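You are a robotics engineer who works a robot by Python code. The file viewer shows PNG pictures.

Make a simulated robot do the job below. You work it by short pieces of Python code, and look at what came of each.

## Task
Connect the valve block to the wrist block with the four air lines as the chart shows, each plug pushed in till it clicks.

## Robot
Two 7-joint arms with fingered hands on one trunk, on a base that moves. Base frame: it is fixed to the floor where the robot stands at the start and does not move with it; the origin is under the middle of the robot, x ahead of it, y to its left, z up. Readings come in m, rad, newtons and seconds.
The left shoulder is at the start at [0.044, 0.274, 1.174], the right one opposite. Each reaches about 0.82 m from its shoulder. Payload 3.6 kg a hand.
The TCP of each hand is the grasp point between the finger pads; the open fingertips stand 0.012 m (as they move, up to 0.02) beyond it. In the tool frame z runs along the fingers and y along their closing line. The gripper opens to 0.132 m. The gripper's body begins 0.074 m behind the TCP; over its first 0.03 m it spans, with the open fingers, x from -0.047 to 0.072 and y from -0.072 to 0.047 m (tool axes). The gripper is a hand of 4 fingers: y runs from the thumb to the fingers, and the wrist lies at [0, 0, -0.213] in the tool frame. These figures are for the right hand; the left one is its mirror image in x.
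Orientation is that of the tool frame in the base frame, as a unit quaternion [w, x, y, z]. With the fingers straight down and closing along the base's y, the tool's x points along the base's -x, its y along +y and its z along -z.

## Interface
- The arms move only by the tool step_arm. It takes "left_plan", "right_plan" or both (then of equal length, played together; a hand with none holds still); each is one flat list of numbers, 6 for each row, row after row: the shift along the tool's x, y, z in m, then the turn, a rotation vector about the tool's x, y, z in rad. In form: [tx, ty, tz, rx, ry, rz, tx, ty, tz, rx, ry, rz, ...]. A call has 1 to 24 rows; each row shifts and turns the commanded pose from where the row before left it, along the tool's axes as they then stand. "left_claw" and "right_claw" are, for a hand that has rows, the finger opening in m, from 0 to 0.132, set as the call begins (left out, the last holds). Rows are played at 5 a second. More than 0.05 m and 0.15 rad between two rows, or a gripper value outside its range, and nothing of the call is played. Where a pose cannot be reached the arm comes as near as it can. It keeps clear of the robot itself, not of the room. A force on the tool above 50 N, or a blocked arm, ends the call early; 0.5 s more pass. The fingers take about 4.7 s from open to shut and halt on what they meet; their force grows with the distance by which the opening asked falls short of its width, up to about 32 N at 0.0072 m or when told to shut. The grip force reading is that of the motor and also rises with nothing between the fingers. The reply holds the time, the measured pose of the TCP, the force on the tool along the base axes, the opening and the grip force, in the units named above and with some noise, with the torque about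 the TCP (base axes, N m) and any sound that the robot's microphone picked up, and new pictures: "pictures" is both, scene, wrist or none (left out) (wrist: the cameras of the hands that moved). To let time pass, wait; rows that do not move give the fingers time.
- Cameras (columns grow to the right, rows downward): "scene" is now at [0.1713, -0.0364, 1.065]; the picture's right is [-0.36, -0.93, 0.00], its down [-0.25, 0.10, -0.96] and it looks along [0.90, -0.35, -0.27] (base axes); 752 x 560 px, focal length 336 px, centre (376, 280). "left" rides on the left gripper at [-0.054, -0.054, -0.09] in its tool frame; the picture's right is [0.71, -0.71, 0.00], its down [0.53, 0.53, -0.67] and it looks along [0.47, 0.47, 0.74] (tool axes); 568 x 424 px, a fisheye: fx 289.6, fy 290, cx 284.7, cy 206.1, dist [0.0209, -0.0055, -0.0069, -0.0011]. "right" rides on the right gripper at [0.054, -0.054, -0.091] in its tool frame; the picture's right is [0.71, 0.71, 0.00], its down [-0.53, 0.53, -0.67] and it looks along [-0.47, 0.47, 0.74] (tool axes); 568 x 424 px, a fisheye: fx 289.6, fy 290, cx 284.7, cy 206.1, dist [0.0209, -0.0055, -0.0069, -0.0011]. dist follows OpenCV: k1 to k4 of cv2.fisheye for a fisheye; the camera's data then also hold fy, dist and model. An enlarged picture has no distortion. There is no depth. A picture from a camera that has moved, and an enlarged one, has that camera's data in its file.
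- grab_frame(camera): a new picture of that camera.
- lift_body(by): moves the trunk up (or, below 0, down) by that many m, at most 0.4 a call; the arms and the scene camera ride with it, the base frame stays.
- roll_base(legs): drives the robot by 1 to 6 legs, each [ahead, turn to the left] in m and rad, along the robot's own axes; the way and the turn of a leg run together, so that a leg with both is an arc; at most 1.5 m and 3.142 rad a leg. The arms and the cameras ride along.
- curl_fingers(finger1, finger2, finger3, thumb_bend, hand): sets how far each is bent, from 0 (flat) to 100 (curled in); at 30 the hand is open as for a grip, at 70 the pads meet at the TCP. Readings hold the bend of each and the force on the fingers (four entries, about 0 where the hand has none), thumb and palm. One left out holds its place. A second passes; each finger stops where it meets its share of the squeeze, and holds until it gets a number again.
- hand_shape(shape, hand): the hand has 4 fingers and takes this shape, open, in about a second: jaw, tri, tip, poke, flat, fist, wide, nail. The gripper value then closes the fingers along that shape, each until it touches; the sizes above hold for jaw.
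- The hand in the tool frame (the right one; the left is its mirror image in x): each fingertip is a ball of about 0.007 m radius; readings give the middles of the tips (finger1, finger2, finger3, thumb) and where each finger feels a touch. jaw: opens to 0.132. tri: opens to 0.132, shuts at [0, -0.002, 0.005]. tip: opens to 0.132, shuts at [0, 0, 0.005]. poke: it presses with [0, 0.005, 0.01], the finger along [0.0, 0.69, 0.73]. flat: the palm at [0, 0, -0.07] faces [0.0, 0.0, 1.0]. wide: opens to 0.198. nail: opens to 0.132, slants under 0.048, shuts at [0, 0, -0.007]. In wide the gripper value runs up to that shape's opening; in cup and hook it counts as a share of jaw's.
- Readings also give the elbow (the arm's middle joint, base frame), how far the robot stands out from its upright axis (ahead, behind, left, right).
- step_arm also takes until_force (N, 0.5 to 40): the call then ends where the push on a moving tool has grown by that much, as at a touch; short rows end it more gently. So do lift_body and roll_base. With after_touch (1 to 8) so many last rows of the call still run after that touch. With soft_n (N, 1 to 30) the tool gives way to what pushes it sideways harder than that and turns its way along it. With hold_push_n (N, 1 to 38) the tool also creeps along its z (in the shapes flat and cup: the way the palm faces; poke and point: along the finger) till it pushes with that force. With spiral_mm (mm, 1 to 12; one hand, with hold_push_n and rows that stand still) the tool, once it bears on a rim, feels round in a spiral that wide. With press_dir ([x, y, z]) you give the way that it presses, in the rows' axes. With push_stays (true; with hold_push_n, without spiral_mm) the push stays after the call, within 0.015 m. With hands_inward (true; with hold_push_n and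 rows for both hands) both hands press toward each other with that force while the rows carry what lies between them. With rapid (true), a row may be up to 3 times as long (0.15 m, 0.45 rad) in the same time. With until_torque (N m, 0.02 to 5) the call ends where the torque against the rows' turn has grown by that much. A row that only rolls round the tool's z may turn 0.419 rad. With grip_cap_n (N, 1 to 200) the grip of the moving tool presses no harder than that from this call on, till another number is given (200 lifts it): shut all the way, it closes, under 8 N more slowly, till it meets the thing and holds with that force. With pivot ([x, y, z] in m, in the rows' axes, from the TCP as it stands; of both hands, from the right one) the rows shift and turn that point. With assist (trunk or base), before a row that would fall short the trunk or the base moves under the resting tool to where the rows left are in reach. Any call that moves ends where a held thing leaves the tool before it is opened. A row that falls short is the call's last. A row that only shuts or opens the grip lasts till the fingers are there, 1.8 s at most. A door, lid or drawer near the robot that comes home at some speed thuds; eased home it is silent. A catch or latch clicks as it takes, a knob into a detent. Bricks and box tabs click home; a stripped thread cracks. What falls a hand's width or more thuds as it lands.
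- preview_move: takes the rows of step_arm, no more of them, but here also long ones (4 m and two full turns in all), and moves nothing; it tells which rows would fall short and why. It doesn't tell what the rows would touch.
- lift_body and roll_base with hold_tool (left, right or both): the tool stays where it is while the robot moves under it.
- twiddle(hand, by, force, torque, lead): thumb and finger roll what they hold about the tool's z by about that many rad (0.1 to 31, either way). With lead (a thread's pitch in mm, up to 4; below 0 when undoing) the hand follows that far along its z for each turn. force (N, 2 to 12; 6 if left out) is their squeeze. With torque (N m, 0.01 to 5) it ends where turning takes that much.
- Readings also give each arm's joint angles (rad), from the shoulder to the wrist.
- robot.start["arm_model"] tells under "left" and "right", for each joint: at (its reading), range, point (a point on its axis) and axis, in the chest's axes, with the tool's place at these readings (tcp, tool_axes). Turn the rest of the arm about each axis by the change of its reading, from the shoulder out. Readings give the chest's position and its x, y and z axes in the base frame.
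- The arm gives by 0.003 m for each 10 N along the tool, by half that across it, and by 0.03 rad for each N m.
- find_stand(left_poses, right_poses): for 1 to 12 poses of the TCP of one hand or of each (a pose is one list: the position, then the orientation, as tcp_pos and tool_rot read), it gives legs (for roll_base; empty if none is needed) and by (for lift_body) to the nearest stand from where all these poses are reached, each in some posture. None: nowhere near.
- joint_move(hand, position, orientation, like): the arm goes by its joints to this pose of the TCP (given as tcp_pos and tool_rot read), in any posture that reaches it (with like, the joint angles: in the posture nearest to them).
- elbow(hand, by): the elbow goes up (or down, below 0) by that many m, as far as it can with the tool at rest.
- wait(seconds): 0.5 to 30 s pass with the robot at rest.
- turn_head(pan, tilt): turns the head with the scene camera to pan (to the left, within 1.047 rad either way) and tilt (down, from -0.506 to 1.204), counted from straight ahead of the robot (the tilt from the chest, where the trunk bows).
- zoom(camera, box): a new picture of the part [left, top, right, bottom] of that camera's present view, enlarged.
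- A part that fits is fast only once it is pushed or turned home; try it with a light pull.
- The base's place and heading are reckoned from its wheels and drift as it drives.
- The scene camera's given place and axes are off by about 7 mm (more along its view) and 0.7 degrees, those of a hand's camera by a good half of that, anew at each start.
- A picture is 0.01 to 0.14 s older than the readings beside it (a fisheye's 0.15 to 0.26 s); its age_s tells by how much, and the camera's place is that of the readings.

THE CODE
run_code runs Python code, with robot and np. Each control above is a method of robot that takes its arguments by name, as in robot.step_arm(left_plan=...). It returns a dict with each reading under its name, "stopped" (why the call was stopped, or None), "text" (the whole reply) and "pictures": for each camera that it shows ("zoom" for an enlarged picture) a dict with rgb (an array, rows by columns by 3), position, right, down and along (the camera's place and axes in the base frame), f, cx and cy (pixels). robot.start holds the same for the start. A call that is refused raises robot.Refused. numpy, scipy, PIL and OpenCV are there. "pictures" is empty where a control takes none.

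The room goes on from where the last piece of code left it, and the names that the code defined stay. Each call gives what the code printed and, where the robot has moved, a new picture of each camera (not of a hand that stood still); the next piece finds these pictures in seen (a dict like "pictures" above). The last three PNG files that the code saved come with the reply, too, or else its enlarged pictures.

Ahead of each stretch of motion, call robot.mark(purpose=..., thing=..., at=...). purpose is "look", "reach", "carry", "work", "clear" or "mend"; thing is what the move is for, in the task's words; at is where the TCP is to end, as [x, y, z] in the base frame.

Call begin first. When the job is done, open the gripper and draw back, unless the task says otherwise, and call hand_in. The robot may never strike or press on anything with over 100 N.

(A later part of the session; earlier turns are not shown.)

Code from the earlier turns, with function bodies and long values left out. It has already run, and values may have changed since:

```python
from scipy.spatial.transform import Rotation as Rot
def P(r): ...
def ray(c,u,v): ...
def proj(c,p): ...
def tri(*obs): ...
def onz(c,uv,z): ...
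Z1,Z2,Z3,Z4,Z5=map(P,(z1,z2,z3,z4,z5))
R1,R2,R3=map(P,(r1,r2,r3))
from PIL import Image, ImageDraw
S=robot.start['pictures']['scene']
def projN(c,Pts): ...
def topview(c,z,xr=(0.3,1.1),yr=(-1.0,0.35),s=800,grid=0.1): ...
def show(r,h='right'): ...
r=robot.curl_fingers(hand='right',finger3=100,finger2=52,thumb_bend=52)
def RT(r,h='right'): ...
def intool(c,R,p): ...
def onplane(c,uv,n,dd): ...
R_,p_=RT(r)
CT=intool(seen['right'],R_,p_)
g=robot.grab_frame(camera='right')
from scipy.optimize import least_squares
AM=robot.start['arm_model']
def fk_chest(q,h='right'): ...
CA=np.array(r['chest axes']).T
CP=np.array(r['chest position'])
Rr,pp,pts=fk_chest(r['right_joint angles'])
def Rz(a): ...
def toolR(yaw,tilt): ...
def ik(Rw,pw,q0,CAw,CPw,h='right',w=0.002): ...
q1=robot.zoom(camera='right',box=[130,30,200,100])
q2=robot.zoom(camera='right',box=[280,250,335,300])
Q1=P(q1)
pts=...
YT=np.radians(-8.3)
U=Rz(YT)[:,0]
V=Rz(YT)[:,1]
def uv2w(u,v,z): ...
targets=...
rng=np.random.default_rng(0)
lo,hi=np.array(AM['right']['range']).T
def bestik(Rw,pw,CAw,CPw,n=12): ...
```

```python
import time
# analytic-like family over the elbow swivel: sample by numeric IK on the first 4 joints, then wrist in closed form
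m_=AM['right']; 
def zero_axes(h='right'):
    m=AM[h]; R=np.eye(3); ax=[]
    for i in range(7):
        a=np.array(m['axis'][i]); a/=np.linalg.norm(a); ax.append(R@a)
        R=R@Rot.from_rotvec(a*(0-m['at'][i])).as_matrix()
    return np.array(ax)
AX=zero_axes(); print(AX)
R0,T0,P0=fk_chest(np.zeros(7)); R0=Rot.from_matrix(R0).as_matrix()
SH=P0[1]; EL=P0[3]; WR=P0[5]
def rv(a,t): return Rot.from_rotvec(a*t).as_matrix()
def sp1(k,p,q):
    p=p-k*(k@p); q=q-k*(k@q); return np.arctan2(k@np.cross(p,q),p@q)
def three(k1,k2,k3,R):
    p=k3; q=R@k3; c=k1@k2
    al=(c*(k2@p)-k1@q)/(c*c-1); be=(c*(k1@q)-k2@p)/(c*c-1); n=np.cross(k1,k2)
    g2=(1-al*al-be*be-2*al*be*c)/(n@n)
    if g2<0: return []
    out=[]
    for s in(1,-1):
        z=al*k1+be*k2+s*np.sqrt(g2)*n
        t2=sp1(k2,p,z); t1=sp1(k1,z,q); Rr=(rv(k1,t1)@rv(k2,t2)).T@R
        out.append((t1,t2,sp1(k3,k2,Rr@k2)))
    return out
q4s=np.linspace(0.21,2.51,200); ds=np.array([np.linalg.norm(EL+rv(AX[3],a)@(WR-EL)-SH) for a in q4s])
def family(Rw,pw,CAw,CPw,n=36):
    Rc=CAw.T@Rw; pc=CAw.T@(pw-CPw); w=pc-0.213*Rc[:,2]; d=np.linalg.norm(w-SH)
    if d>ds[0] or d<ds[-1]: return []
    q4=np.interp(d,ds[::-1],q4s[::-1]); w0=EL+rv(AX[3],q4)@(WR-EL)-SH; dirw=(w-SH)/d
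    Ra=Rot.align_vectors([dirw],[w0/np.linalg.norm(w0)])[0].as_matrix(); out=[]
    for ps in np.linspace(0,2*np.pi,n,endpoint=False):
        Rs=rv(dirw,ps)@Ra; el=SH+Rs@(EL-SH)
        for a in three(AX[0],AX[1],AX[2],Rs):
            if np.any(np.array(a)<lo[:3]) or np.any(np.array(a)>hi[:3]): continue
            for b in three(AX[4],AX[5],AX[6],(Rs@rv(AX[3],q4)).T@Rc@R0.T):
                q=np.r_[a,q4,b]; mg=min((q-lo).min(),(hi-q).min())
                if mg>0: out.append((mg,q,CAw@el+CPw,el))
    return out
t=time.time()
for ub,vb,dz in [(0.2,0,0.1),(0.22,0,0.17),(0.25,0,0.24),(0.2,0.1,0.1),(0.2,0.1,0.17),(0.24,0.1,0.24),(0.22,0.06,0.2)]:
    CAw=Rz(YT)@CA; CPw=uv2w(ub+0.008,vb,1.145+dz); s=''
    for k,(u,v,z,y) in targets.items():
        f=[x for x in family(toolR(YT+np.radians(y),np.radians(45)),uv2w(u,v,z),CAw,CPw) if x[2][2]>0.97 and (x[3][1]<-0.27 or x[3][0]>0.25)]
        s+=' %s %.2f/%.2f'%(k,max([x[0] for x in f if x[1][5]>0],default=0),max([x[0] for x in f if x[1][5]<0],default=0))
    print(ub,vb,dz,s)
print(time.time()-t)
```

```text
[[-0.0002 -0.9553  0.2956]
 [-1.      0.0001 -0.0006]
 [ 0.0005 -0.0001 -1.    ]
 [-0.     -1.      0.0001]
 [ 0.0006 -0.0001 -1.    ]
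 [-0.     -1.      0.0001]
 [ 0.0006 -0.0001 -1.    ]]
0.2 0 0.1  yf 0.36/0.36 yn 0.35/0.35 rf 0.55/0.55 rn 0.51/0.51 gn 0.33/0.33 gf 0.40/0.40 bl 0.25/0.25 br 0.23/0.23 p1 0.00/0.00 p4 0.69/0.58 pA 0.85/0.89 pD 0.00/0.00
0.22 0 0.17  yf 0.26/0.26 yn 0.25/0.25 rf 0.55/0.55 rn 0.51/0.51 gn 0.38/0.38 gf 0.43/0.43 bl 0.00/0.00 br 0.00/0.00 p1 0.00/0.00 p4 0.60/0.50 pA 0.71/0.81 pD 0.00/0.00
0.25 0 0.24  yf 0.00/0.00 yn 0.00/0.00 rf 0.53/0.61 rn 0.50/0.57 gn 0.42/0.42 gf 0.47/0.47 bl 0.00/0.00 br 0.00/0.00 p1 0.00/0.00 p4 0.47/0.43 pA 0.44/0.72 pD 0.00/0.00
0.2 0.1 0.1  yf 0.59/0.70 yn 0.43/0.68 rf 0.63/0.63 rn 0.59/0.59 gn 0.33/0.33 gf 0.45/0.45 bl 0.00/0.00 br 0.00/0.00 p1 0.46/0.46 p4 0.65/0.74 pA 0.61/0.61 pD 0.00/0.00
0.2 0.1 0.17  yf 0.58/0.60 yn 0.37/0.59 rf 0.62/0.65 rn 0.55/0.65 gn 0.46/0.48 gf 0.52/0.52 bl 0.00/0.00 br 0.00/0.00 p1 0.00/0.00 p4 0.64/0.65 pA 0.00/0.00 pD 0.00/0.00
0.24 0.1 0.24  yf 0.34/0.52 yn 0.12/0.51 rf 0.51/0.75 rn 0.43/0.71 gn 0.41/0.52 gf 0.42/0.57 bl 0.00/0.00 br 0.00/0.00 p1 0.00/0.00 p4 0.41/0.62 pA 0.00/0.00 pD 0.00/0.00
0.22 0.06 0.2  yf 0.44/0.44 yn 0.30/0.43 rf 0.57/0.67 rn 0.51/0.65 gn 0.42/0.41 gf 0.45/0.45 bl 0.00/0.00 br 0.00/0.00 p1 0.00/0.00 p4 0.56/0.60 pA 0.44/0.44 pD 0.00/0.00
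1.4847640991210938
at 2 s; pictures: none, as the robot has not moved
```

```python
res=[]
for ub in (0.22,0.24,0.26):
  for vb in (0.0,0.02,0.04):
    for dz in (0.06,0.09,0.12):
        CAw=Rz(YT)@CA; CPw=uv2w(ub+0.008,vb,1.145+dz); s='';mm=9
        for k,(u,v,z,y) in targets.items():
            f=[x for x in family(toolR(YT+np.radians(y),np.radians(45)),uv2w(u,v,z),CAw,CPw) if x[2][2]>0.97 and (x[3][1]<-0.27 or x[3][0]>0.25)]
            a=max([x[0] for x in f],default=0); mm=min(mm,a); s+=' %s %.2f'%(k,a)
        res.append((mm,ub,vb,dz,s))
for x in sorted(res,reverse=True)[:8]: print(x)
CAw=Rz(YT)@CA; CPw=uv2w(0.24+0.008,0.02,1.145+0.10)
for k in ['yf','p4','rn','gn','p1','pD','bl']:
    u,v,z,y=targets[k]
    f=[x for x in family(toolR(YT+np.radians(y),np.radians(45)),uv2w(u,v,z),CAw,CPw,n=18) if x[2][2]>0.93 and x[1][5]<0]
    for x in f: print(k,round(x[0],2),x[1].round(2),(Rz(-YT)@x[2]).round(2))
```

```text
(np.float64(0.24787420266858295), 0.24, 0.04, 0.12, ' yf 0.51 yn 0.48 rf 0.53 rn 0.50 gn 0.26 gf 0.38 bl 0.30 br 0.25 p1 0.40 p4 0.65 pA 1.07 pD 0.44')
(np.float64(0.22044439527772663), 0.26, 0.0, 0.12, ' yf 0.38 yn 0.35 rf 0.51 rn 0.47 gn 0.22 gf 0.34 bl 0.44 br 0.43 p1 0.29 p4 0.58 pA 1.02 pD 0.90')
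(np.float64(0.2103073845422001), 0.26, 0.02, 0.12, ' yf 0.45 yn 0.41 rf 0.49 rn 0.44 gn 0.21 gf 0.33 bl 0.40 br 0.39 p1 0.40 p4 0.63 pA 1.06 pD 0.81')
(np.float64(0.20527256856937415), 0.26, 0.04, 0.12, ' yf 0.52 yn 0.48 rf 0.50 rn 0.48 gn 0.21 gf 0.32 bl 0.38 br 0.35 p1 0.49 p4 0.67 pA 1.09 pD 0.70')
(np.float64(0.1986554609133388), 0.24, 0.02, 0.12, ' yf 0.44 yn 0.41 rf 0.50 rn 0.46 gn 0.26 gf 0.39 bl 0.37 br 0.35 p1 0.20 p4 0.60 pA 1.04 pD 0.61')
(np.float64(0.17912635434918345), 0.24, 0.02, 0.09, ' yf 0.48 yn 0.44 rf 0.49 rn 0.45 gn 0.18 gf 0.31 bl 0.37 br 0.34 p1 0.38 p4 0.63 pA 1.06 pD 0.73')
(np.float64(0.1739896860797301), 0.24, 0.04, 0.09, ' yf 0.55 yn 0.51 rf 0.50 rn 0.48 gn 0.17 gf 0.31 bl 0.32 br 0.29 p1 0.48 p4 0.68 pA 1.10 pD 0.61')
(np.float64(0.16458108720370657), 0.22, 0.02, 0.06, ' yf 0.50 yn 0.47 rf 0.50 rn 0.45 gn 0.16 gf 0.31 bl 0.29 br 0.28 p1 0.22 p4 0.68 pA 1.07 pD 0.61')
yf 0.12 [ 2.04 -0.27 -2.45  1.28 -0.53 -0.27 -1.48] [ 0.5  -0.06  1.28]
yf 0.28 [ 1.88 -0.13 -2.24  1.28  0.06 -0.22 -2.37] [ 0.54 -0.1   1.26]
yf 0.4 [ 1.5   0.05 -1.79  1.28  0.77 -0.43  2.6 ] [ 0.56 -0.17  1.18]
yf 0.47 [ 1.29  0.07 -1.55  1.28  0.77 -0.58  2.28] [ 0.55 -0.19  1.13]
yf 0.44 [ 1.09  0.04 -1.31  1.28  0.71 -0.73  2.02] [ 0.53 -0.2   1.08]
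yf 0.37 [ 0.89 -0.03 -1.09  1.28  0.6  -0.86  1.78] [ 0.49 -0.19  1.04]
yf 0.26 [ 0.71 -0.15 -0.87  1.28  0.47 -0.97  1.54] [ 0.45 -0.17  1.01]
yf 0.11 [ 0.55 -0.29 -0.66  1.28  0.32 -1.06  1.31] [ 0.41 -0.14  0.99]
p4 0.19 [ 0.77 -0.21  0.16  1.13 -0.34 -1.04  1.77] [ 0.47 -0.17  1.03]
p4 0.02 [ 0.84 -0.38  0.5   1.13 -0.52 -0.96  1.56] [ 0.47 -0.13  1.04]
p4 0.17 [ 1.73  0.33 -2.32  1.13  1.   -0.5  -2.84] [ 0.58 -0.24  1.26]
p4 0.16 [ 1.23  0.47 -1.35  1.13  0.58 -0.92  2.84] [ 0.56 -0.32  1.15]
p4 0.37 [ 1.06  0.41 -1.03  1.13  0.41 -1.01  2.63] [ 0.54 -0.31  1.11]
p4 0.58 [ 0.92  0.29 -0.72  1.13  0.23 -1.07  2.42] [ 0.52 -0.29  1.07]
p4 0.54 [ 0.82  0.14 -0.43  1.13  0.04 -1.1   2.2 ] [ 0.5  -0.26  1.04]
p4 0.37 [ 0.77 -0.03 -0.14  1.13 -0.15 -1.09  1.98] [ 0.49 -0.22  1.03]
rn 0.3 [ 0.19 -0.    0.05  1.86 -0.77 -1.71  2.66] [ 0.34 -0.26  0.94]
rn 0.14 [ 0.24 -0.27  0.3   1.86 -0.97 -1.49  2.47] [ 0.35 -0.18  0.95]
rn 0.27 [ 1.63  0.86 -2.3   1.86  1.08 -1.32 -1.87] [ 0.54 -0.4   1.28]
rn 0.44 [ 1.34  1.   -1.91  1.86  0.91 -1.56 -2.03] [ 0.51 -0.45  1.23]
rn 0.24 [ 0.99  1.03 -1.45  1.86  0.69 -1.77 -2.23] [ 0.48 -0.48  1.16]
rn 0.08 [ 0.66  0.94 -1.02  1.86  0.42 -1.92 -2.49] [ 0.44 -0.48  1.1 ]
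rn 0.01 [ 0.43  0.76 -0.67  1.86  0.11 -2.   -2.79] [ 0.4  -0.45  1.04]
rn 0.11 [ 0.21  0.27 -0.17  1.86 -0.52 -1.88  2.89] [ 0.35 -0.34  0.95]
gn 0.15 [-0.28 -0.02 -0.18  2.31 -0.9  -1.86  2.79] [ 0.21 -0.25  0.94]
gn 0.07 [-0.31 -0.33 -0.03  2.31 -1.04 -1.59  2.6 ] [ 0.21 -0.16  0.96]
gn 0.21 [ 1.55  0.85 -2.33  2.31  1.07 -1.53 -1.3 ] [ 0.54 -0.41  1.26]
gn 0.2 [ 1.23  1.02 -1.97  2.31  0.93 -1.81 -1.48] [ 0.5  -0.47  1.2 ]
p1 0.08 [ 1.64 -0.14 -2.4   0.49  1.69 -0.59  2.92] [ 0.54 -0.12  1.19]
p1 0.09 [ 1.57 -0.09 -2.09  0.49  1.36 -0.68  2.91] [ 0.54 -0.13  1.18]
p1 0.14 [ 1.49 -0.06 -1.78  0.49  1.06 -0.76  2.87] [ 0.55 -0.14  1.17]
p1 0.21 [ 1.41 -0.06 -1.47  0.49  0.77 -0.83  2.79] [ 0.54 -0.15  1.16]
p1 0.3 [ 1.32 -0.08 -1.16  0.49  0.49 -0.88  2.7 ] [ 0.54 -0.15  1.14]
p1 0.28 [ 1.25 -0.12 -0.85  0.49  0.22 -0.91  2.59] [ 0.53 -0.14  1.13]
p1 0.22 [ 1.19 -0.18 -0.53  0.49 -0.05 -0.92  2.49] [ 0.52 -0.13  1.12]
p1 0.14 [ 1.16 -0.26 -0.21  0.49 -0.32 -0.9   2.38] [ 0.51 -0.12  1.11]
p1 0.06 [ 1.15 -0.34  0.13  0.49 -0.6  -0.86  2.28] [ 0.51 -0.11  1.11]
pD 0.7 [ 0.76  0.61  0.2   0.73  0.7  -0.89  1.11] [ 0.49 -0.42  1.08]
pD 0.7 [ 0.8   0.5   0.51  0.73  0.46 -0.96  0.97] [ 0.5  -0.39  1.08]
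pD 0.7 [ 0.88  0.41  0.83  0.73  0.21 -1.    0.82] [ 0.51 -0.37  1.08]
pD 0.7 [ 0.98  0.34  1.15  0.73 -0.03 -1.01  0.67] [ 0.53 -0.35  1.09]
pD 0.7 [ 1.09  0.31  1.48  0.73 -0.27 -0.99  0.52] [ 0.54 -0.33  1.11]
pD 0.7 [ 1.21  0.32  1.8   0.73 -0.51 -0.94  0.38] [ 0.55 -0.33  1.14]
pD 0.44 [ 1.32  0.36  2.13  0.73 -0.76 -0.87  0.24] [ 0.56 -0.33  1.16]
pD 0.12 [ 1.41  0.44  2.44  0.73 -1.   -0.77  0.13] [ 0.56 -0.34  1.19]
pD 0.06 [ 1.43  0.89 -2.51  0.73 -2.47 -0.29  0.29] [ 0.53 -0.43  1.23]
pD 0.55 [ 1.17  1.01 -1.7   0.73  2.31 -0.31  1.17] [ 0.5  -0.47  1.19]
pD 0.7 [ 1.02  1.   -1.27  0.73  1.83 -0.42  1.35] [ 0.49 -0.47  1.17]
pD 0.7 [ 0.88  0.94 -0.86  0.73  1.48 -0.55  1.37] [ 0.48 -0.47  1.14]
pD 0.7 [ 0.79  0.85 -0.48  0.73  1.2  -0.68  1.32] [ 0.48 -0.46  1.12]
pD 0.7 [ 0.75  0.73 -0.13  0.73  0.94 -0.79  1.23] [ 0.48 -0.44  1.1 ]
bl 0.12 [ 1.2   0.42  2.09  0.81 -1.85 -1.89 -2.17] [ 0.54 -0.36  1.14]
bl 0.17 [ 1.31  0.51  2.4   0.81 -2.16 -1.76 -2.1 ] [ 0.55 -0.37  1.17]
bl 0.31 [ 1.24  1.09 -2.18  0.81  2.56 -1.63 -1.47] [ 0.48 -0.49  1.21]
bl 0.28 [ 1.06  1.14 -1.73  0.81  2.25 -1.73 -1.36] [ 0.46 -0.5   1.19]
bl 0.16 [ 0.86  1.13 -1.26  0.81  1.95 -1.85 -1.29] [ 0.44 -0.51  1.17]
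bl 0.02 [ 0.69  1.07 -0.82  0.81  1.64 -1.99 -1.26] [ 0.43 -0.51  1.14]
at 2 s; pictures: none, as the robot has not moved
```

```python
b1=robot.zoom(camera='left',box=[260,0,500,270])
b2=robot.zoom(camera='right',box=[310,0,568,200])
```

```text
at 2 s; pictures: 018_zoom.png, 019_zoom.png
```

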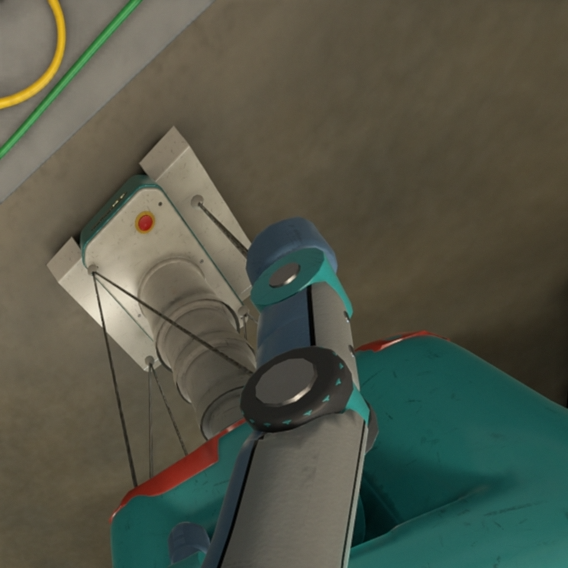

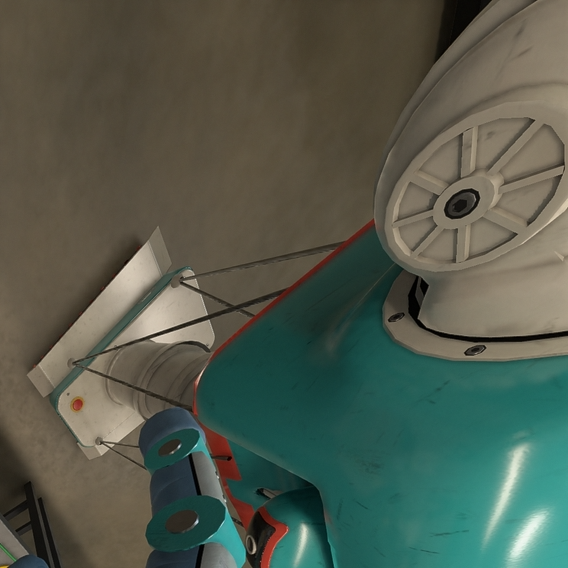

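```python
B1,B2=P(b1),P(b2)
print('front right stay foot',tri((B1,(93,270)),(B2,(73,364))))
print('rear right stay foot',tri((B1,(151,362)),(B2,(179,280))))
print('front left stay foot',tri((B1,(197,201)),(B2,(99,441))))
print('base FR corner',tri((B1,(48,266)),(B2,(27,373))))
print('chest FR corner',tri((B1,(125,495)),(B2,(199,385))))
print('estop',tri((B1,(145,222)),(B2,(77,404))))
def quat(R):
    x,y,z,w=Rot.from_matrix(R).as_quat(); return [w,x,y,z]
def pose(R,p): return [float(a) for a in list(p)+quat(R)]
ps=[pose(toolR(YT+np.radians(y),np.radians(45)),uv2w(u,v,z)) for (u,v,z,y) in targets.values()]
print(robot.find_stand(right_poses=ps)['text'])
```

```text
front right stay foot (array([-0.025 ,  0.1636, -0.6971]), [0.1179, 0.1179])
rear right stay foot (array([-0.6516,  0.2843, -0.7909]), [0.1158, 0.1158])
front left stay foot (array([ 0.2367, -0.1045,  0.6779]), [0.0333, 0.0333])
base FR corner (array([ 0.344 , -0.1928,  1.1328]), [0.1926, 0.1926])
chest FR corner (array([0.0591, 0.0557, 0.8267]), [0.1539, 0.1539])
estop (array([ 0.1705, -0.0407,  0.2111]), [0.0006, 0.0006])
legs: [[0.0, -0.321], [0.2372, 0.0], [0.0, 0.583]]
by: 0.1
at 2 s; pictures: scene
```

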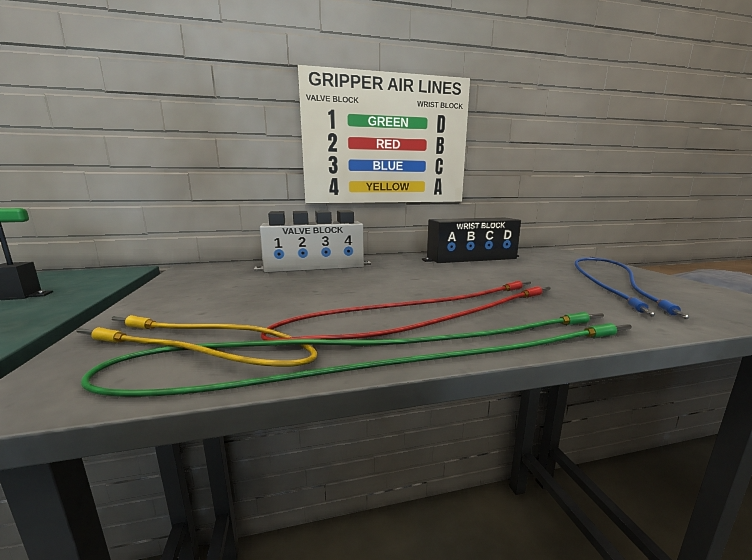

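```python
print('FR stay foot',tri((B1,(197,201)),(B2,(73,364))))
print('FL stay foot',tri((B1,(93,270)),(B2,(99,441))))
print('base FR corner',tri((B1,(174,126)),(B2,(27,373))))
print('chest FR corner',tri((B1,(420,332)),(B2,(199,385))))
print('table edge',[Rz(-YT)@onz(B1,uv,0.881) for uv in [(0,200),(213,2)]])
for y in (-0.12,-0.15): print('stay top',onplane(B2,(283,293),[0,1,0],y))
for y in (-0.12,-0.06,0): print('stay2 top',onplane(B2,(190,408),[0,1,0],y))
for y in (0.12,0.15): print('stay top L',onplane(B1,(135,485),[0,1,0],y))
```

```text
FR stay foot (array([ 0.12  , -0.1514,  0.2221]), [0.0036, 0.0036])
FL stay foot (array([0.18  , 0.1213, 0.221 ]), [0.001, 0.001])
base FR corner (array([ 0.2392, -0.214 ,  0.0383]), [0.0015, 0.0015])
chest FR corner (array([ 0.1114, -0.1865,  0.9538]), [0.0028, 0.0028])
table edge [array([0.454 , 0.0931, 0.881 ]), array([ 0.4526, -0.1143,  0.881 ])]
stay top [-0.0811 -0.12    0.7734]
stay top [-0.0443 -0.15    0.8365]
stay2 top [ 0.0985 -0.12    0.8718]
stay2 top [ 0.065  -0.06    0.7677]
stay2 top [0.0316 0.     0.6637]
stay top L [0.1652 0.12   0.9798]
stay top L [0.1161 0.15   0.9258]
at 2 s; pictures: none, as the robot has not moved
```

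```python
robot.mark(purpose='reach',thing='air lines on the bench',at=[0.505,-0.332,1.356])
r=robot.lift_body(by=0.11); print(r['stopped'],r['chest position'],r['chest axes'],r['robot x, y, heading'])
Z1b=P(robot.zoom(camera='scene',box=[250,230,390,340])); Z2b=P(robot.zoom(camera='scene',box=[405,220,545,330]))
r=robot.roll_base(legs=[[0.205,0.0]]); print(r['text'])
```

```text
None [0.0026, -0.0012, 1.2557] [[1.0, 0.0, -0.0067], [0.0, 1.0, 0.0001], [0.0067, -0.0001, 1.0]] [-0.0015, 0.0029, 0.0]
time_s: 6.2
left_tcp_pos: [0.6223, -0.0135, 1.3371]
left_tool_rot: [0.0, -0.001, 1.0, 0.0]
left_force: [-0.6, -1.0, 0.2]
left_ft_torque: [-0.01, 0.0, 0.01]
left_width: 0.1317
left_grasp_force: 0.0
left_shape: jaw
left_bend: [30.0, 30.0, 30.0, 30.0]
left_finger forces: [0.1, 0.0, 0.1, 0.0, 0.1, 0.0]
left_fingertips: [[-0.0724, -0.0002, 0.0046], [0.0002, 0.0729, 0.0057], [0.0729, -0.0004, 0.0054], [0.0003, -0.0732, 0.0053]]
left_joint angles: [2.063, 0.387, -1.089, 1.072, -1.203, 1.95, -0.318]
left_elbow: [0.5143, 0.2279, 1.4365]
right_tcp_pos: [0.5038, -0.3309, 1.3554]
right_tool_rot: [-0.001, 0.0, 1.0, 0.001]
right_force: [0.1, -0.5, -0.1]
right_ft_torque: [-0.01, -0.01, -0.04]
right_width: 0.0657
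right_grasp_force: 0.0
right_shape: fingers
right_bend: [30.0, 52.0, 100.0, 52.0]
right_finger forces: [0.0, 0.1, 0.0, 0.1, 0.0, 0.0]
right_fingertips: [[0.072, 0.0, 0.0057], [0.0008, 0.0372, 0.0046], [0.0166, 0.0011, -0.0379], [-0.0001, -0.036, 0.0047]]
right_joint angles: [0.075, 2.56, 0.374, 1.794, -0.506, 1.641, 2.026]
right_elbow: [0.242, -0.4425, 1.5243]
trunk travel left (down, up): [-0.532, 0.144]
robot x, y, heading: [0.2085, 0.0016, 0.0]
stands out: [0.498, 0.26, 0.342, 0.52]
chest position: [0.2073, -0.0004, 1.2557]
chest axes: [[1.0, 0.0001, -0.0057], [-0.0001, 1.0, 0.0], [0.0057, 0.0, 1.0]]
head pan, tilt: [-0.368, 0.274]
at 6 s; pictures: scene, right, left, 023_zoom.png, 024_zoom.png
```

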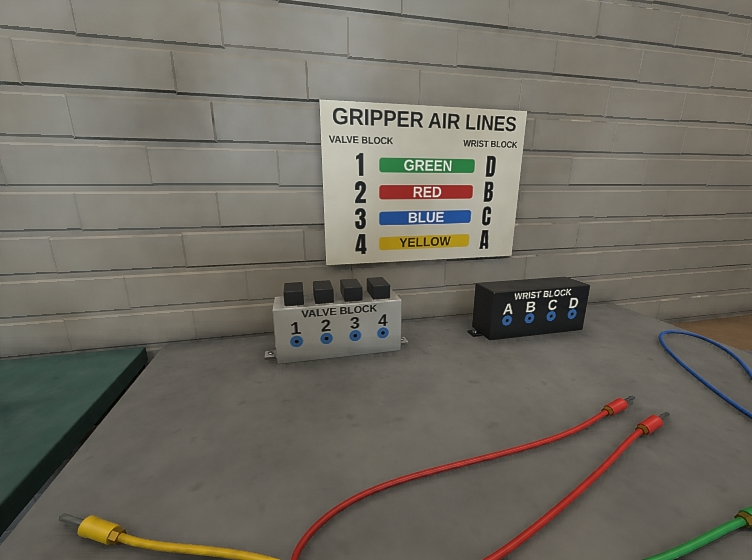

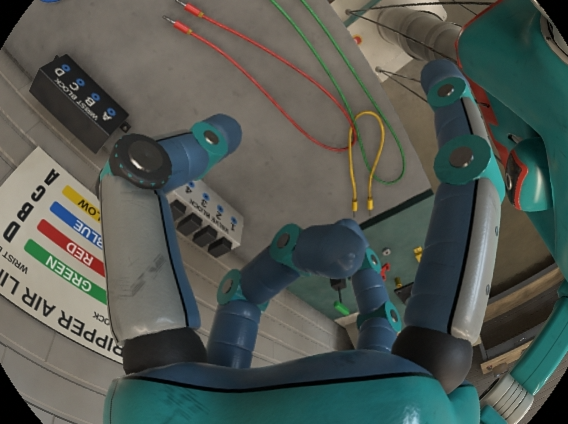

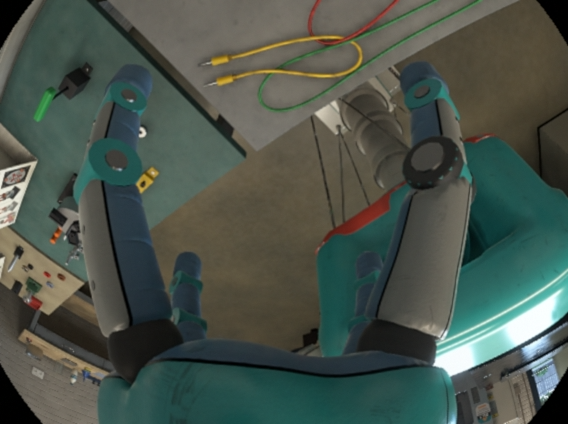

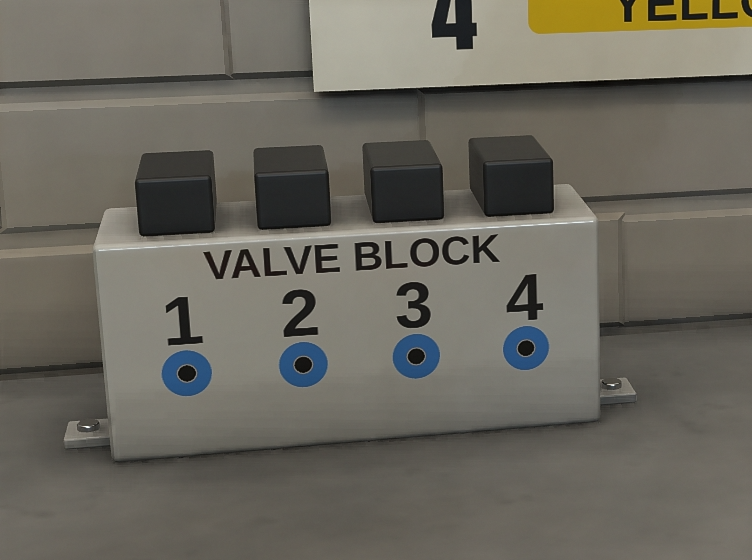

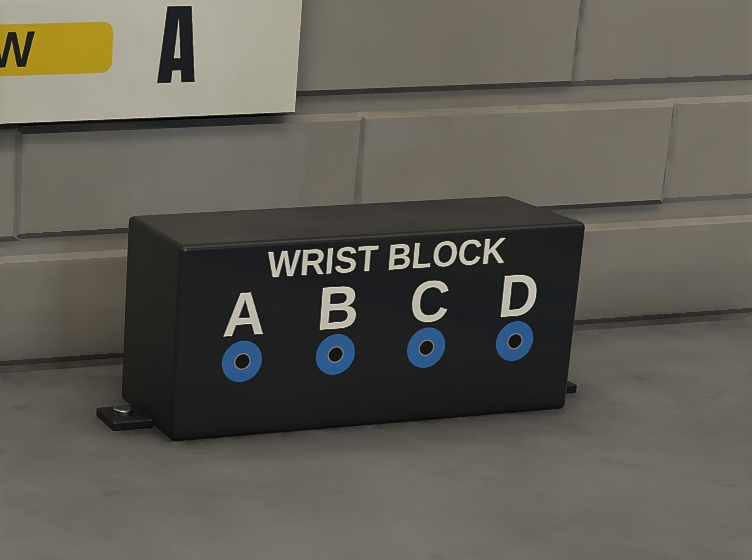

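```python
rS=r; seenS=dict(seen)
def zm(cam,pt,half=None,c=None):
    c=c or robot.grab_frame(camera=cam)['pictures'][cam]
    u,v=proj(c,pt); H,W=c['rgb'].shape[:2]
    half=half or (65 if cam=='scene' else 48); hv=half*(0.745 if cam=='scene' else 1)
    u=np.clip(u,half,W-half); v=np.clip(v,hv,H-hv)
    return P(robot.zoom(camera=cam,box=[int(u-half),int(v-hv),int(u+half),int(v+hv)]))
def sheet(cs,name):
    ims=[Image.fromarray(c['rgb']) if isinstance(c,dict) else c for c in cs]
    im=Image.new('RGB',(sum(i.width for i in ims),max(i.height for i in ims))); x=0
    for i in ims: im.paste(i,(x,0)); x+=i.width
    im.save(name)
Sv=zm('scene',uv2w(.928,-.042,.925),70); Sw=zm('scene',uv2w(.928,-.45,.925),70); Sy=zm('scene',[0.68,0.12,0.888])
Rv=zm('right',uv2w(.928,-.042,.925)); Rw_=zm('right',uv2w(.928,-.45,.925)); Ry=zm('right',[0.665,0.13,0.888],30); Ly=zm('left',[0.665,0.13,0.888],30)
sheet([Sv,Sw],'a.png'); sheet([Rv,Rw_],'b.png'); sheet([Ry,Ly,Sy],'c.png')
```

```text
at 6 s; pictures: a.png, b.png, c.png
```

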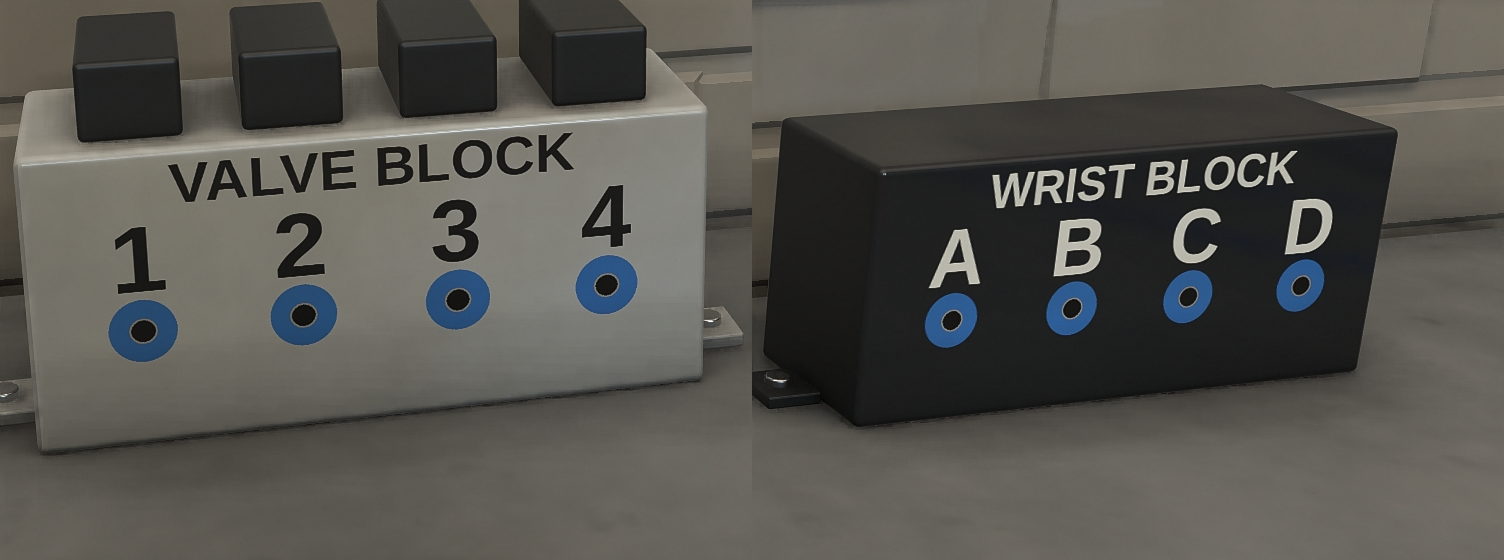

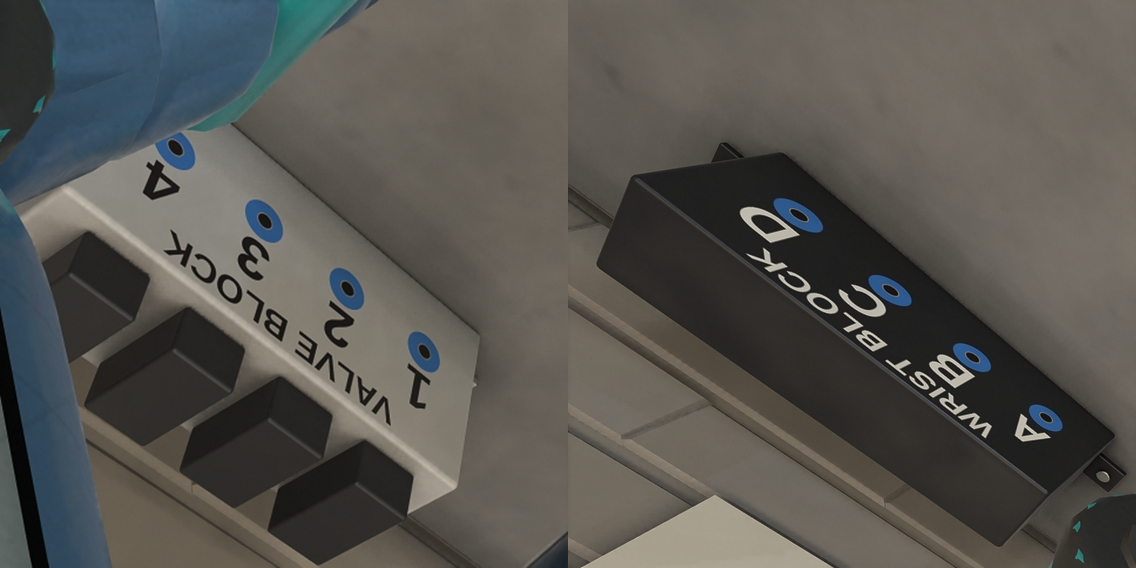

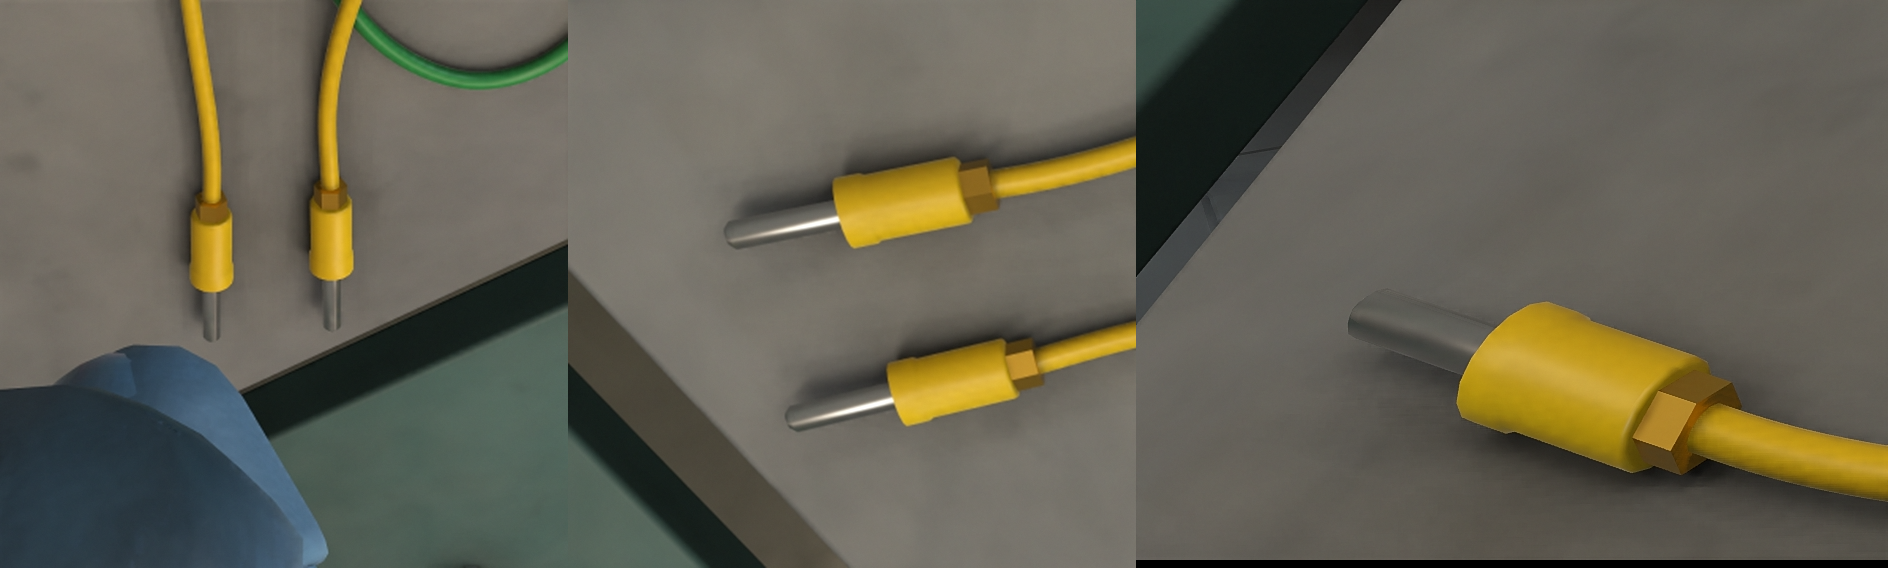

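```python
OBS=[]  # (camname, camdata, stand, name, uv)
def meta(c): return {k:v for k,v in c.items() if k!='rgb'}
def add(cam,c,stand,d):
    c=meta(c)
    for k,uv in d.items(): OBS.append((cam,c,stand,k,np.array(uv,float)))
add('scene',Z1,0,dict(zip('1234',[(155.5,355),(284,349.5),(408,344),(529,339)])))
add('scene',Z2,0,dict(zip('ABCD',[(223,315),(325,311),(424,306),(520,302)])))
add('scene',Z1b,0,dict(zip('1234',[(186.5,373),(303,364.5),(416,356),(526,347.5)])))
add('scene',Z2b,0,dict(zip('ABCD',[(242,361),(335,354),(426,347),(514.5,341)])))
add('right',R1,0,dict(zip('ABCD',[(353,332),(290,297),(220,258),(141,215)])))
add('scene',Sv,1,dict(zip('1234',[(143,330.5),(303.5,314.5),(457.5,299),(606,284.5)])))
add('scene',Sw,1,dict(zip('ABCD',[(951.5-752,320),(1072-752,308),(1188-752,296.5),(1300.5-752,285.5)])))
add('right',Rv,1,dict(zip('1234',[(423.5,352),(346.5,288.5),(264,220),(175,147)])))
add('right',Rw_,1,dict(zip('ABCD',[(1045.5-568,418),(971.5-568,357.5),(889.5-568,290),(798-568,215)])))
add('scene',Z4,0,{'yn':(105,257),'yf':(283,195)}); add('right',R3,0,{'yn':(327,451),'yf':(262,456)})
add('right',Ry,1,{'yn':(333,330),'yf':(212,341)}); add('left',Ly,1,{'yn':(786-568,420),'yf':(725-568,236)}); add('scene',Sy,1,{'yf':(1356-1136,309)})
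add('scene',Z3,0,{'bR':(708,305),'bL':(586,295),'gn':(507,339),'rn':(217,202),'rf':(147,182),'gf':(408,298)})
add('right',R2,0,{'bR':(231,124),'bL':(276,211),'gn':(398,287),'rn':(250,417),'rf':(240,457)})
add('right',Q1,0,{'gn':(214,116),'gf':(125,230)})
CORR={k:np.zeros(6) for k in('scene','right','left')}
def fix(c,x):
    if isinstance(x,str): x=CORR[x]
    M=np.array([c['right'],c['down'],c['along']]).T; d=dict(c)
    d['position']=c['position']+M@x[:3]; M=M@Rot.from_rotvec(x[3:]).as_matrix()
    d['right'],d['down'],d['along']=M.T; return d
PTS={}
KNOWN=[]  # (camname, camdata, world point, uv, sigma m)
def ba():
    global PTS,YB
    names=sorted({o[3] for o in OBS if o[3] not in list('1234ABCD')}); cams=['scene','right','left']
    x0=np.r_[np.zeros(21),0.925,-0.1,0.864,-0.505,0.918,YT,0.05,np.concatenate([tri(*[(o[1],o[4]) for o in OBS if o[3]==n])[0] for n in names])]
    def unpack(x):
        pts={n:x[28+3*i:31+3*i] for i,n in enumerate(names)}; v=Rz(x[26])[:,1]
        for i in range(4):
            pts['1234'[i]]=np.array([x[21],x[22],x[25]])-v*x[27]*i; pts['ABCD'[i]]=np.array([x[23],x[24],x[25]])-v*x[27]*i
        return pts
    def f(x):
        pts=unpack(x); out=[]
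        for cam,c,st,n,uv in OBS:
            i=cams.index(cam); cc=fix(c,x[6*i:6*i+6]); p=pts[n]
            if st==0: p=Rz(x[20])@p+np.r_[x[18:20],0]
            d=np.linalg.norm(p-cc['position']); o,dd=ray(cc,*uv)
            out.append(np.cross(p-o,dd)/(0.0004+0.0012*d))
        for cam,c,p,uv,sg in KNOWN:
            i=cams.index(cam); o,dd=ray(fix(c,x[6*i:6*i+6]),*uv); out.append(np.cross(p-o,dd)/sg)
        out.append(x[:21]/np.r_[.005,.005,.008,[.008]*3,[.003]*3,[.005]*3,[.003]*3,[.005]*3,.006,.004,.008])
        return np.concatenate(out)
    s=least_squares(f,x0,x_scale=0.01); x=s.x
    for i,c in enumerate(cams): CORR[c]=x[6*i:6*i+6]
    PTS=unpack(x); YB=x[26]; print('rms',np.sqrt(np.mean(s.fun**2)),'odo',x[18:21],'yaw',np.degrees(x[26]),'pitch',x[27]); print(CORR); print(PTS)
ba()
```

```text
rms 0.25680567890279155 odo [-0.0002 -0.0015  0.0011] yaw -8.047604728939005 pitch 0.05021773694175642
{'scene': array([-0.0002,  0.0006,  0.0086,  0.0025,  0.0064,  0.0003]), 'right': array([ 0.0013,  0.0011, -0.0002, -0.0046,  0.    , -0.0048]), 'left': array([ 0.0012, -0.0005,  0.    ,  0.0007,  0.0018,  0.001 ])}
{'bL': array([ 0.4449, -0.5579,  0.8909]), 'bR': array([ 0.4217, -0.5899,  0.8909]), 'gf': array([ 0.4699, -0.4916,  0.8905]), 'gn': array([ 0.4294, -0.4862,  0.8904]), 'rf': array([ 0.632 , -0.5253,  0.8899]), 'rn': array([ 0.5921, -0.5297,  0.8899]), 'yf': array([0.6993, 0.1373, 0.8913]), 'yn': array([0.6645, 0.1629, 0.8917]), '1': array([ 0.9151, -0.104 ,  0.9212]), 'A': array([ 0.8598, -0.5023,  0.9212]), '2': array([ 0.9081, -0.1538,  0.9212]), 'B': array([ 0.8528, -0.5521,  0.9212]), '3': array([ 0.9011, -0.2035,  0.9212]), 'C': array([ 0.8457, -0.6018,  0.9212]), '4': array([ 0.8941, -0.2532,  0.9212]), 'D': array([ 0.8387, -0.6515,  0.9212])}
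at 6 s; pictures: none, as the robot has not moved
```

```python
from scipy.spatial.transform import Slerp
YT=YB; U=Rz(YT)[:,0]; V=Rz(YT)[:,1]; ZV=np.array([0,0,1.])
def rows_of(R,p,poses):
    out=[]
    for R2,p2 in poses:
        out+=list(R.T@(p2-p))+list(Rot.from_matrix(R.T@R2).as_rotvec()); R,p=R2,p2
    return [float(a) for a in out]
def line(R,p,R2,p2,ds=0.035,da=0.12,nmin=1):
    n=max(nmin,int(np.ceil(np.linalg.norm(p2-p)/ds)),int(np.ceil(Rot.from_matrix(R.T@R2).magnitude()/da)))
    sl=Slerp([0,1],Rot.from_matrix([R,R2]))
    return [(sl(t).as_matrix(),p+(p2-p)*t) for t in np.arange(1,n+1)/n]
RL,pL=RT(rS,'left')
RLp=rv(Rz(np.radians(-85))[:,1],np.radians(-10))@toolR(np.radians(-40),0); pLp=np.array([0.77,0.34,1.09])
print(RLp, pLp+RLp@[-0.054,-0.054,-0.09], RLp@[.47,.47,.74])
pl=rows_of(RL,pL,line(RL,pL,RLp,pLp)); print(len(pl)/6)
print(robot.preview_move(left_plan=pl))
Lc=fix(Ly,'left'); Rc=fix(Ry,'right')
for c,pts in [(Lc,[(725-568,236),(842-568,213),(966-568,191)]),(Lc,[(786-568,420),(895-568,393),(1011-568,367)]),(Rc,[(212,341),(212,279),(212,214)])]:
    a=[onz(c,uv,0.891) for uv in pts]; d=a[0]-a[2]; print(a,np.degrees(np.arctan2(d[1],d[0])),np.linalg.norm(d))
```

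```text
[[ 0.7651 -0.6437  0.0151]
 [-0.6321 -0.7553 -0.173 ]
 [ 0.1228  0.1228 -0.9848]] [0.7621 0.4305 1.1654] [ 0.0683 -0.7801 -0.6133]
21.0
{'stopped': None, 'text': 'every row is in reach\nleft fingertips at the last pose, as now bent (base frame): [[0.715, 0.385, 1.077], [0.724, 0.283, 1.095], [0.827, 0.292, 1.095], [0.818, 0.393, 1.077]]', 'every row is in reach': '', 'left fingertips at the last pose, as now bent (base frame)': [[0.715, 0.385, 1.077], [0.724, 0.283, 1.095], [0.827, 0.292, 1.095], [0.818, 0.393, 1.077]], 'pictures': {}}
[array([0.6991, 0.1375, 0.891 ]), array([0.682 , 0.1133, 0.891 ]), array([0.6638, 0.0884, 0.891 ])] 54.27508339766976 0.06046770948834341
[array([0.6647, 0.1633, 0.891 ]), array([0.6489, 0.1381, 0.891 ]), array([0.6319, 0.1123, 0.891 ])] 57.19537250451616 0.06061465388923666
[array([0.699 , 0.1377, 0.891 ]), array([0.6808, 0.112 , 0.891 ]), array([0.6628, 0.0864, 0.891 ])] 54.71219822639641 0.06273430332849965
at 6 s; pictures: scene
```

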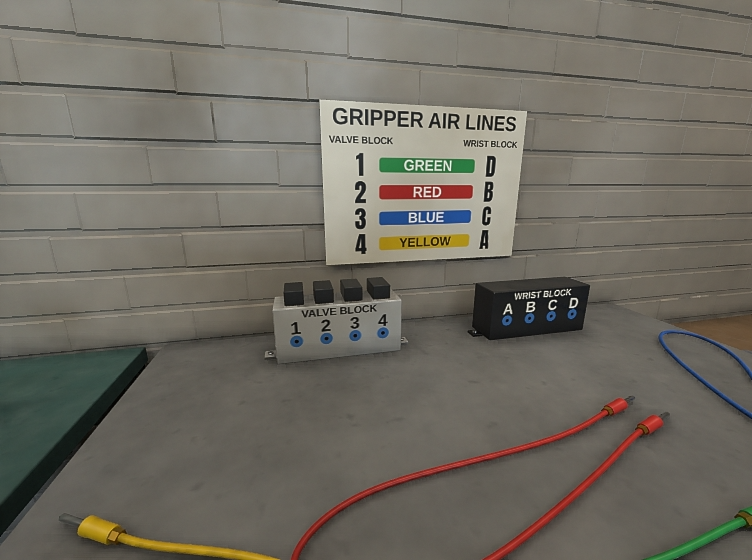

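```python
h,e=tri((fix(seenS['left'],'left'),(51,91)),(fix(S,'scene'),(27,215))); print(h,e)
if h[2]<1.04 or h[0]>0.88:
    robot.mark(purpose='clear',thing='left hand out of the way of the air lines',at=pLp.tolist())
    r=robot.step_arm(left_plan=pl); show(r,'left'); print(r['chest position'])
```

```text
[0.8971 0.2867 1.0176] [0.0031, 0.0031]
t 11.4 stopped None
  tcp_pos [0.7716, 0.3385, 1.092]
  tool_rot [0.08, 0.936, -0.34, 0.036]
  force [-1.0, -0.2, 0.2]
  ft_torque [-0.02, 0.0, 0.01]
  width 0.1317
  grasp_force 0.1
  shape jaw
  bend [30.0, 30.0, 30.0, 30.0]
  finger forces [0.0, 0.1, 0.0, 0.0, 0.0, 0.0]
  fingertips [[-0.0724, -0.0002, 0.0046], [0.0002, 0.0729, 0.0057], [0.0729, -0.0004, 0.0054], [0.0003, -0.0732, 0.0053]]
  joint angles [1.562, 1.063, -1.553, 1.182, -1.15, 1.372, 1.255]
  elbow [0.4944, 0.4615, 1.332]
[0.2074, -0.001, 1.255]
at 11 s; pictures: scene, left
```

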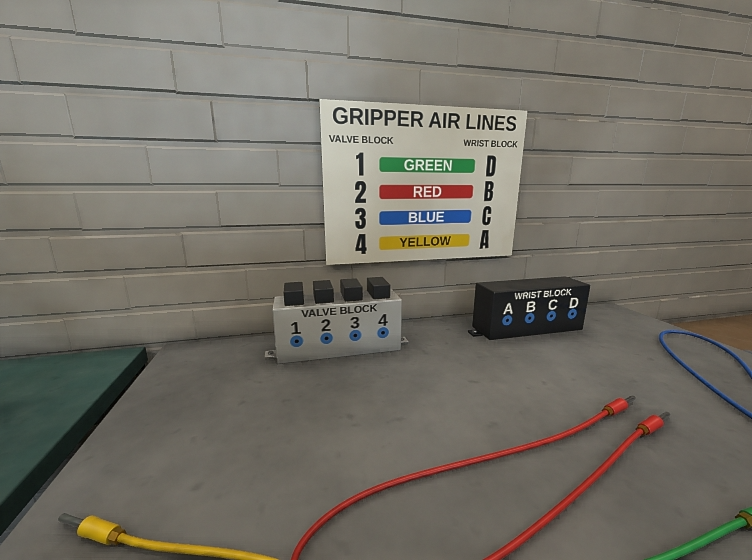

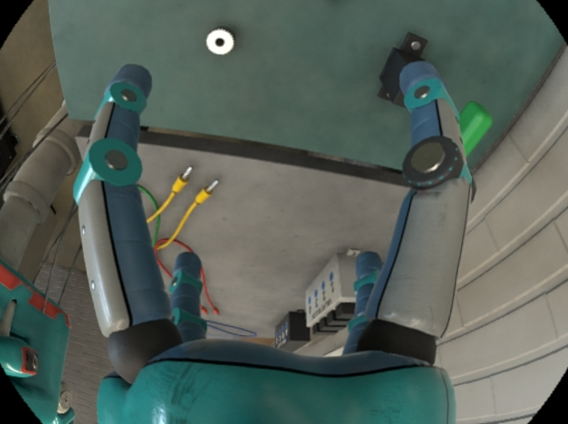

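```python
Lv=zm('left',(PTS['1']+PTS['4'])/2,36); Lw=zm('left',(PTS['A']+PTS['D'])/2,24); Ly2=zm('left',[0.665,0.13,0.888],36)
sheet([Lv,Lw,Ly2],'a.png')
CAw=np.array(r['chest axes']).T; CPw=np.array(r['chest position'])
TILT=np.radians(45)
for R_,p_ in [(toolR(np.radians(54.4),TILT),np.array([0.66,0.08,0.95])),(toolR(YT,TILT),PTS['4']-0.03*U)]:
    for x in family(R_,p_,CAw,CPw,n=24):
        if x[1][5]>0: print(round(x[0],2),x[1].round(2),x[2].round(2))
    print()
```

```text
0.04 [ 2.18 -0.03 -2.53  1.65  2.65  0.44  1.7 ] [ 0.48 -0.13  1.36]
0.17 [ 1.76  0.33 -2.03  1.65 -2.69  0.42  0.14] [ 0.54 -0.25  1.29]
0.34 [ 1.59  0.4  -1.83  1.65 -2.52  0.52 -0.24] [ 0.54 -0.29  1.25]
0.41 [ 1.4   0.43 -1.62  1.65 -2.45  0.64 -0.53] [ 0.53 -0.31  1.21]
0.42 [ 1.22  0.42 -1.42  1.65 -2.44  0.77 -0.76] [ 0.52 -0.32  1.16]
0.39 [ 1.04  0.37 -1.21  1.65 -2.47  0.9  -0.97] [ 0.5  -0.32  1.11]
0.33 [ 0.87  0.29 -1.02  1.65 -2.53  1.02 -1.16] [ 0.47 -0.31  1.07]
0.25 [ 0.72  0.18 -0.85  1.65 -2.61  1.13 -1.35] [ 0.44 -0.29  1.03]
0.16 [ 0.59  0.05 -0.69  1.65 -2.7   1.22 -1.55] [ 0.41 -0.26  1.  ]
0.05 [ 0.48 -0.11 -0.54  1.65 -2.81  1.3  -1.74] [ 0.38 -0.22  0.99]

0.09 [ 0.71 -0.19  0.39  1.22  2.78  1.03 -1.51] [ 0.43 -0.21  1.03]
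0.09 [ 0.8  -0.31  0.65  1.22  2.66  0.97 -1.68] [ 0.43 -0.18  1.05]
0.03 [ 1.66 -0.37  2.33  1.22  2.26  0.46 -2.57] [ 0.48 -0.11  1.2 ]
0.03 [ 1.74  0.43 -2.54  1.22 -2.26  0.41  0.6 ] [ 0.54 -0.3   1.29]
0.26 [ 1.65  0.54 -2.3   1.22 -2.28  0.53  0.38] [ 0.54 -0.33  1.27]
0.52 [ 1.52  0.62 -2.05  1.22 -2.33  0.65  0.19] [ 0.53 -0.36  1.25]
0.45 [ 1.38  0.67 -1.78  1.22 -2.41  0.75  0.02] [ 0.52 -0.38  1.22]
0.36 [ 1.23  0.68 -1.51  1.22 -2.51  0.85 -0.15] [ 0.51 -0.4   1.19]
0.25 [ 1.07  0.65 -1.24  1.22 -2.61  0.94 -0.32] [ 0.5  -0.4   1.15]
0.13 [ 0.94  0.58 -0.97  1.22 -2.73  1.01 -0.48] [ 0.48 -0.39  1.11]
0.01 [ 0.83  0.49 -0.73  1.22 -2.85  1.06 -0.65] [ 0.47 -0.38  1.08]
at 11 s; pictures: a.png
```

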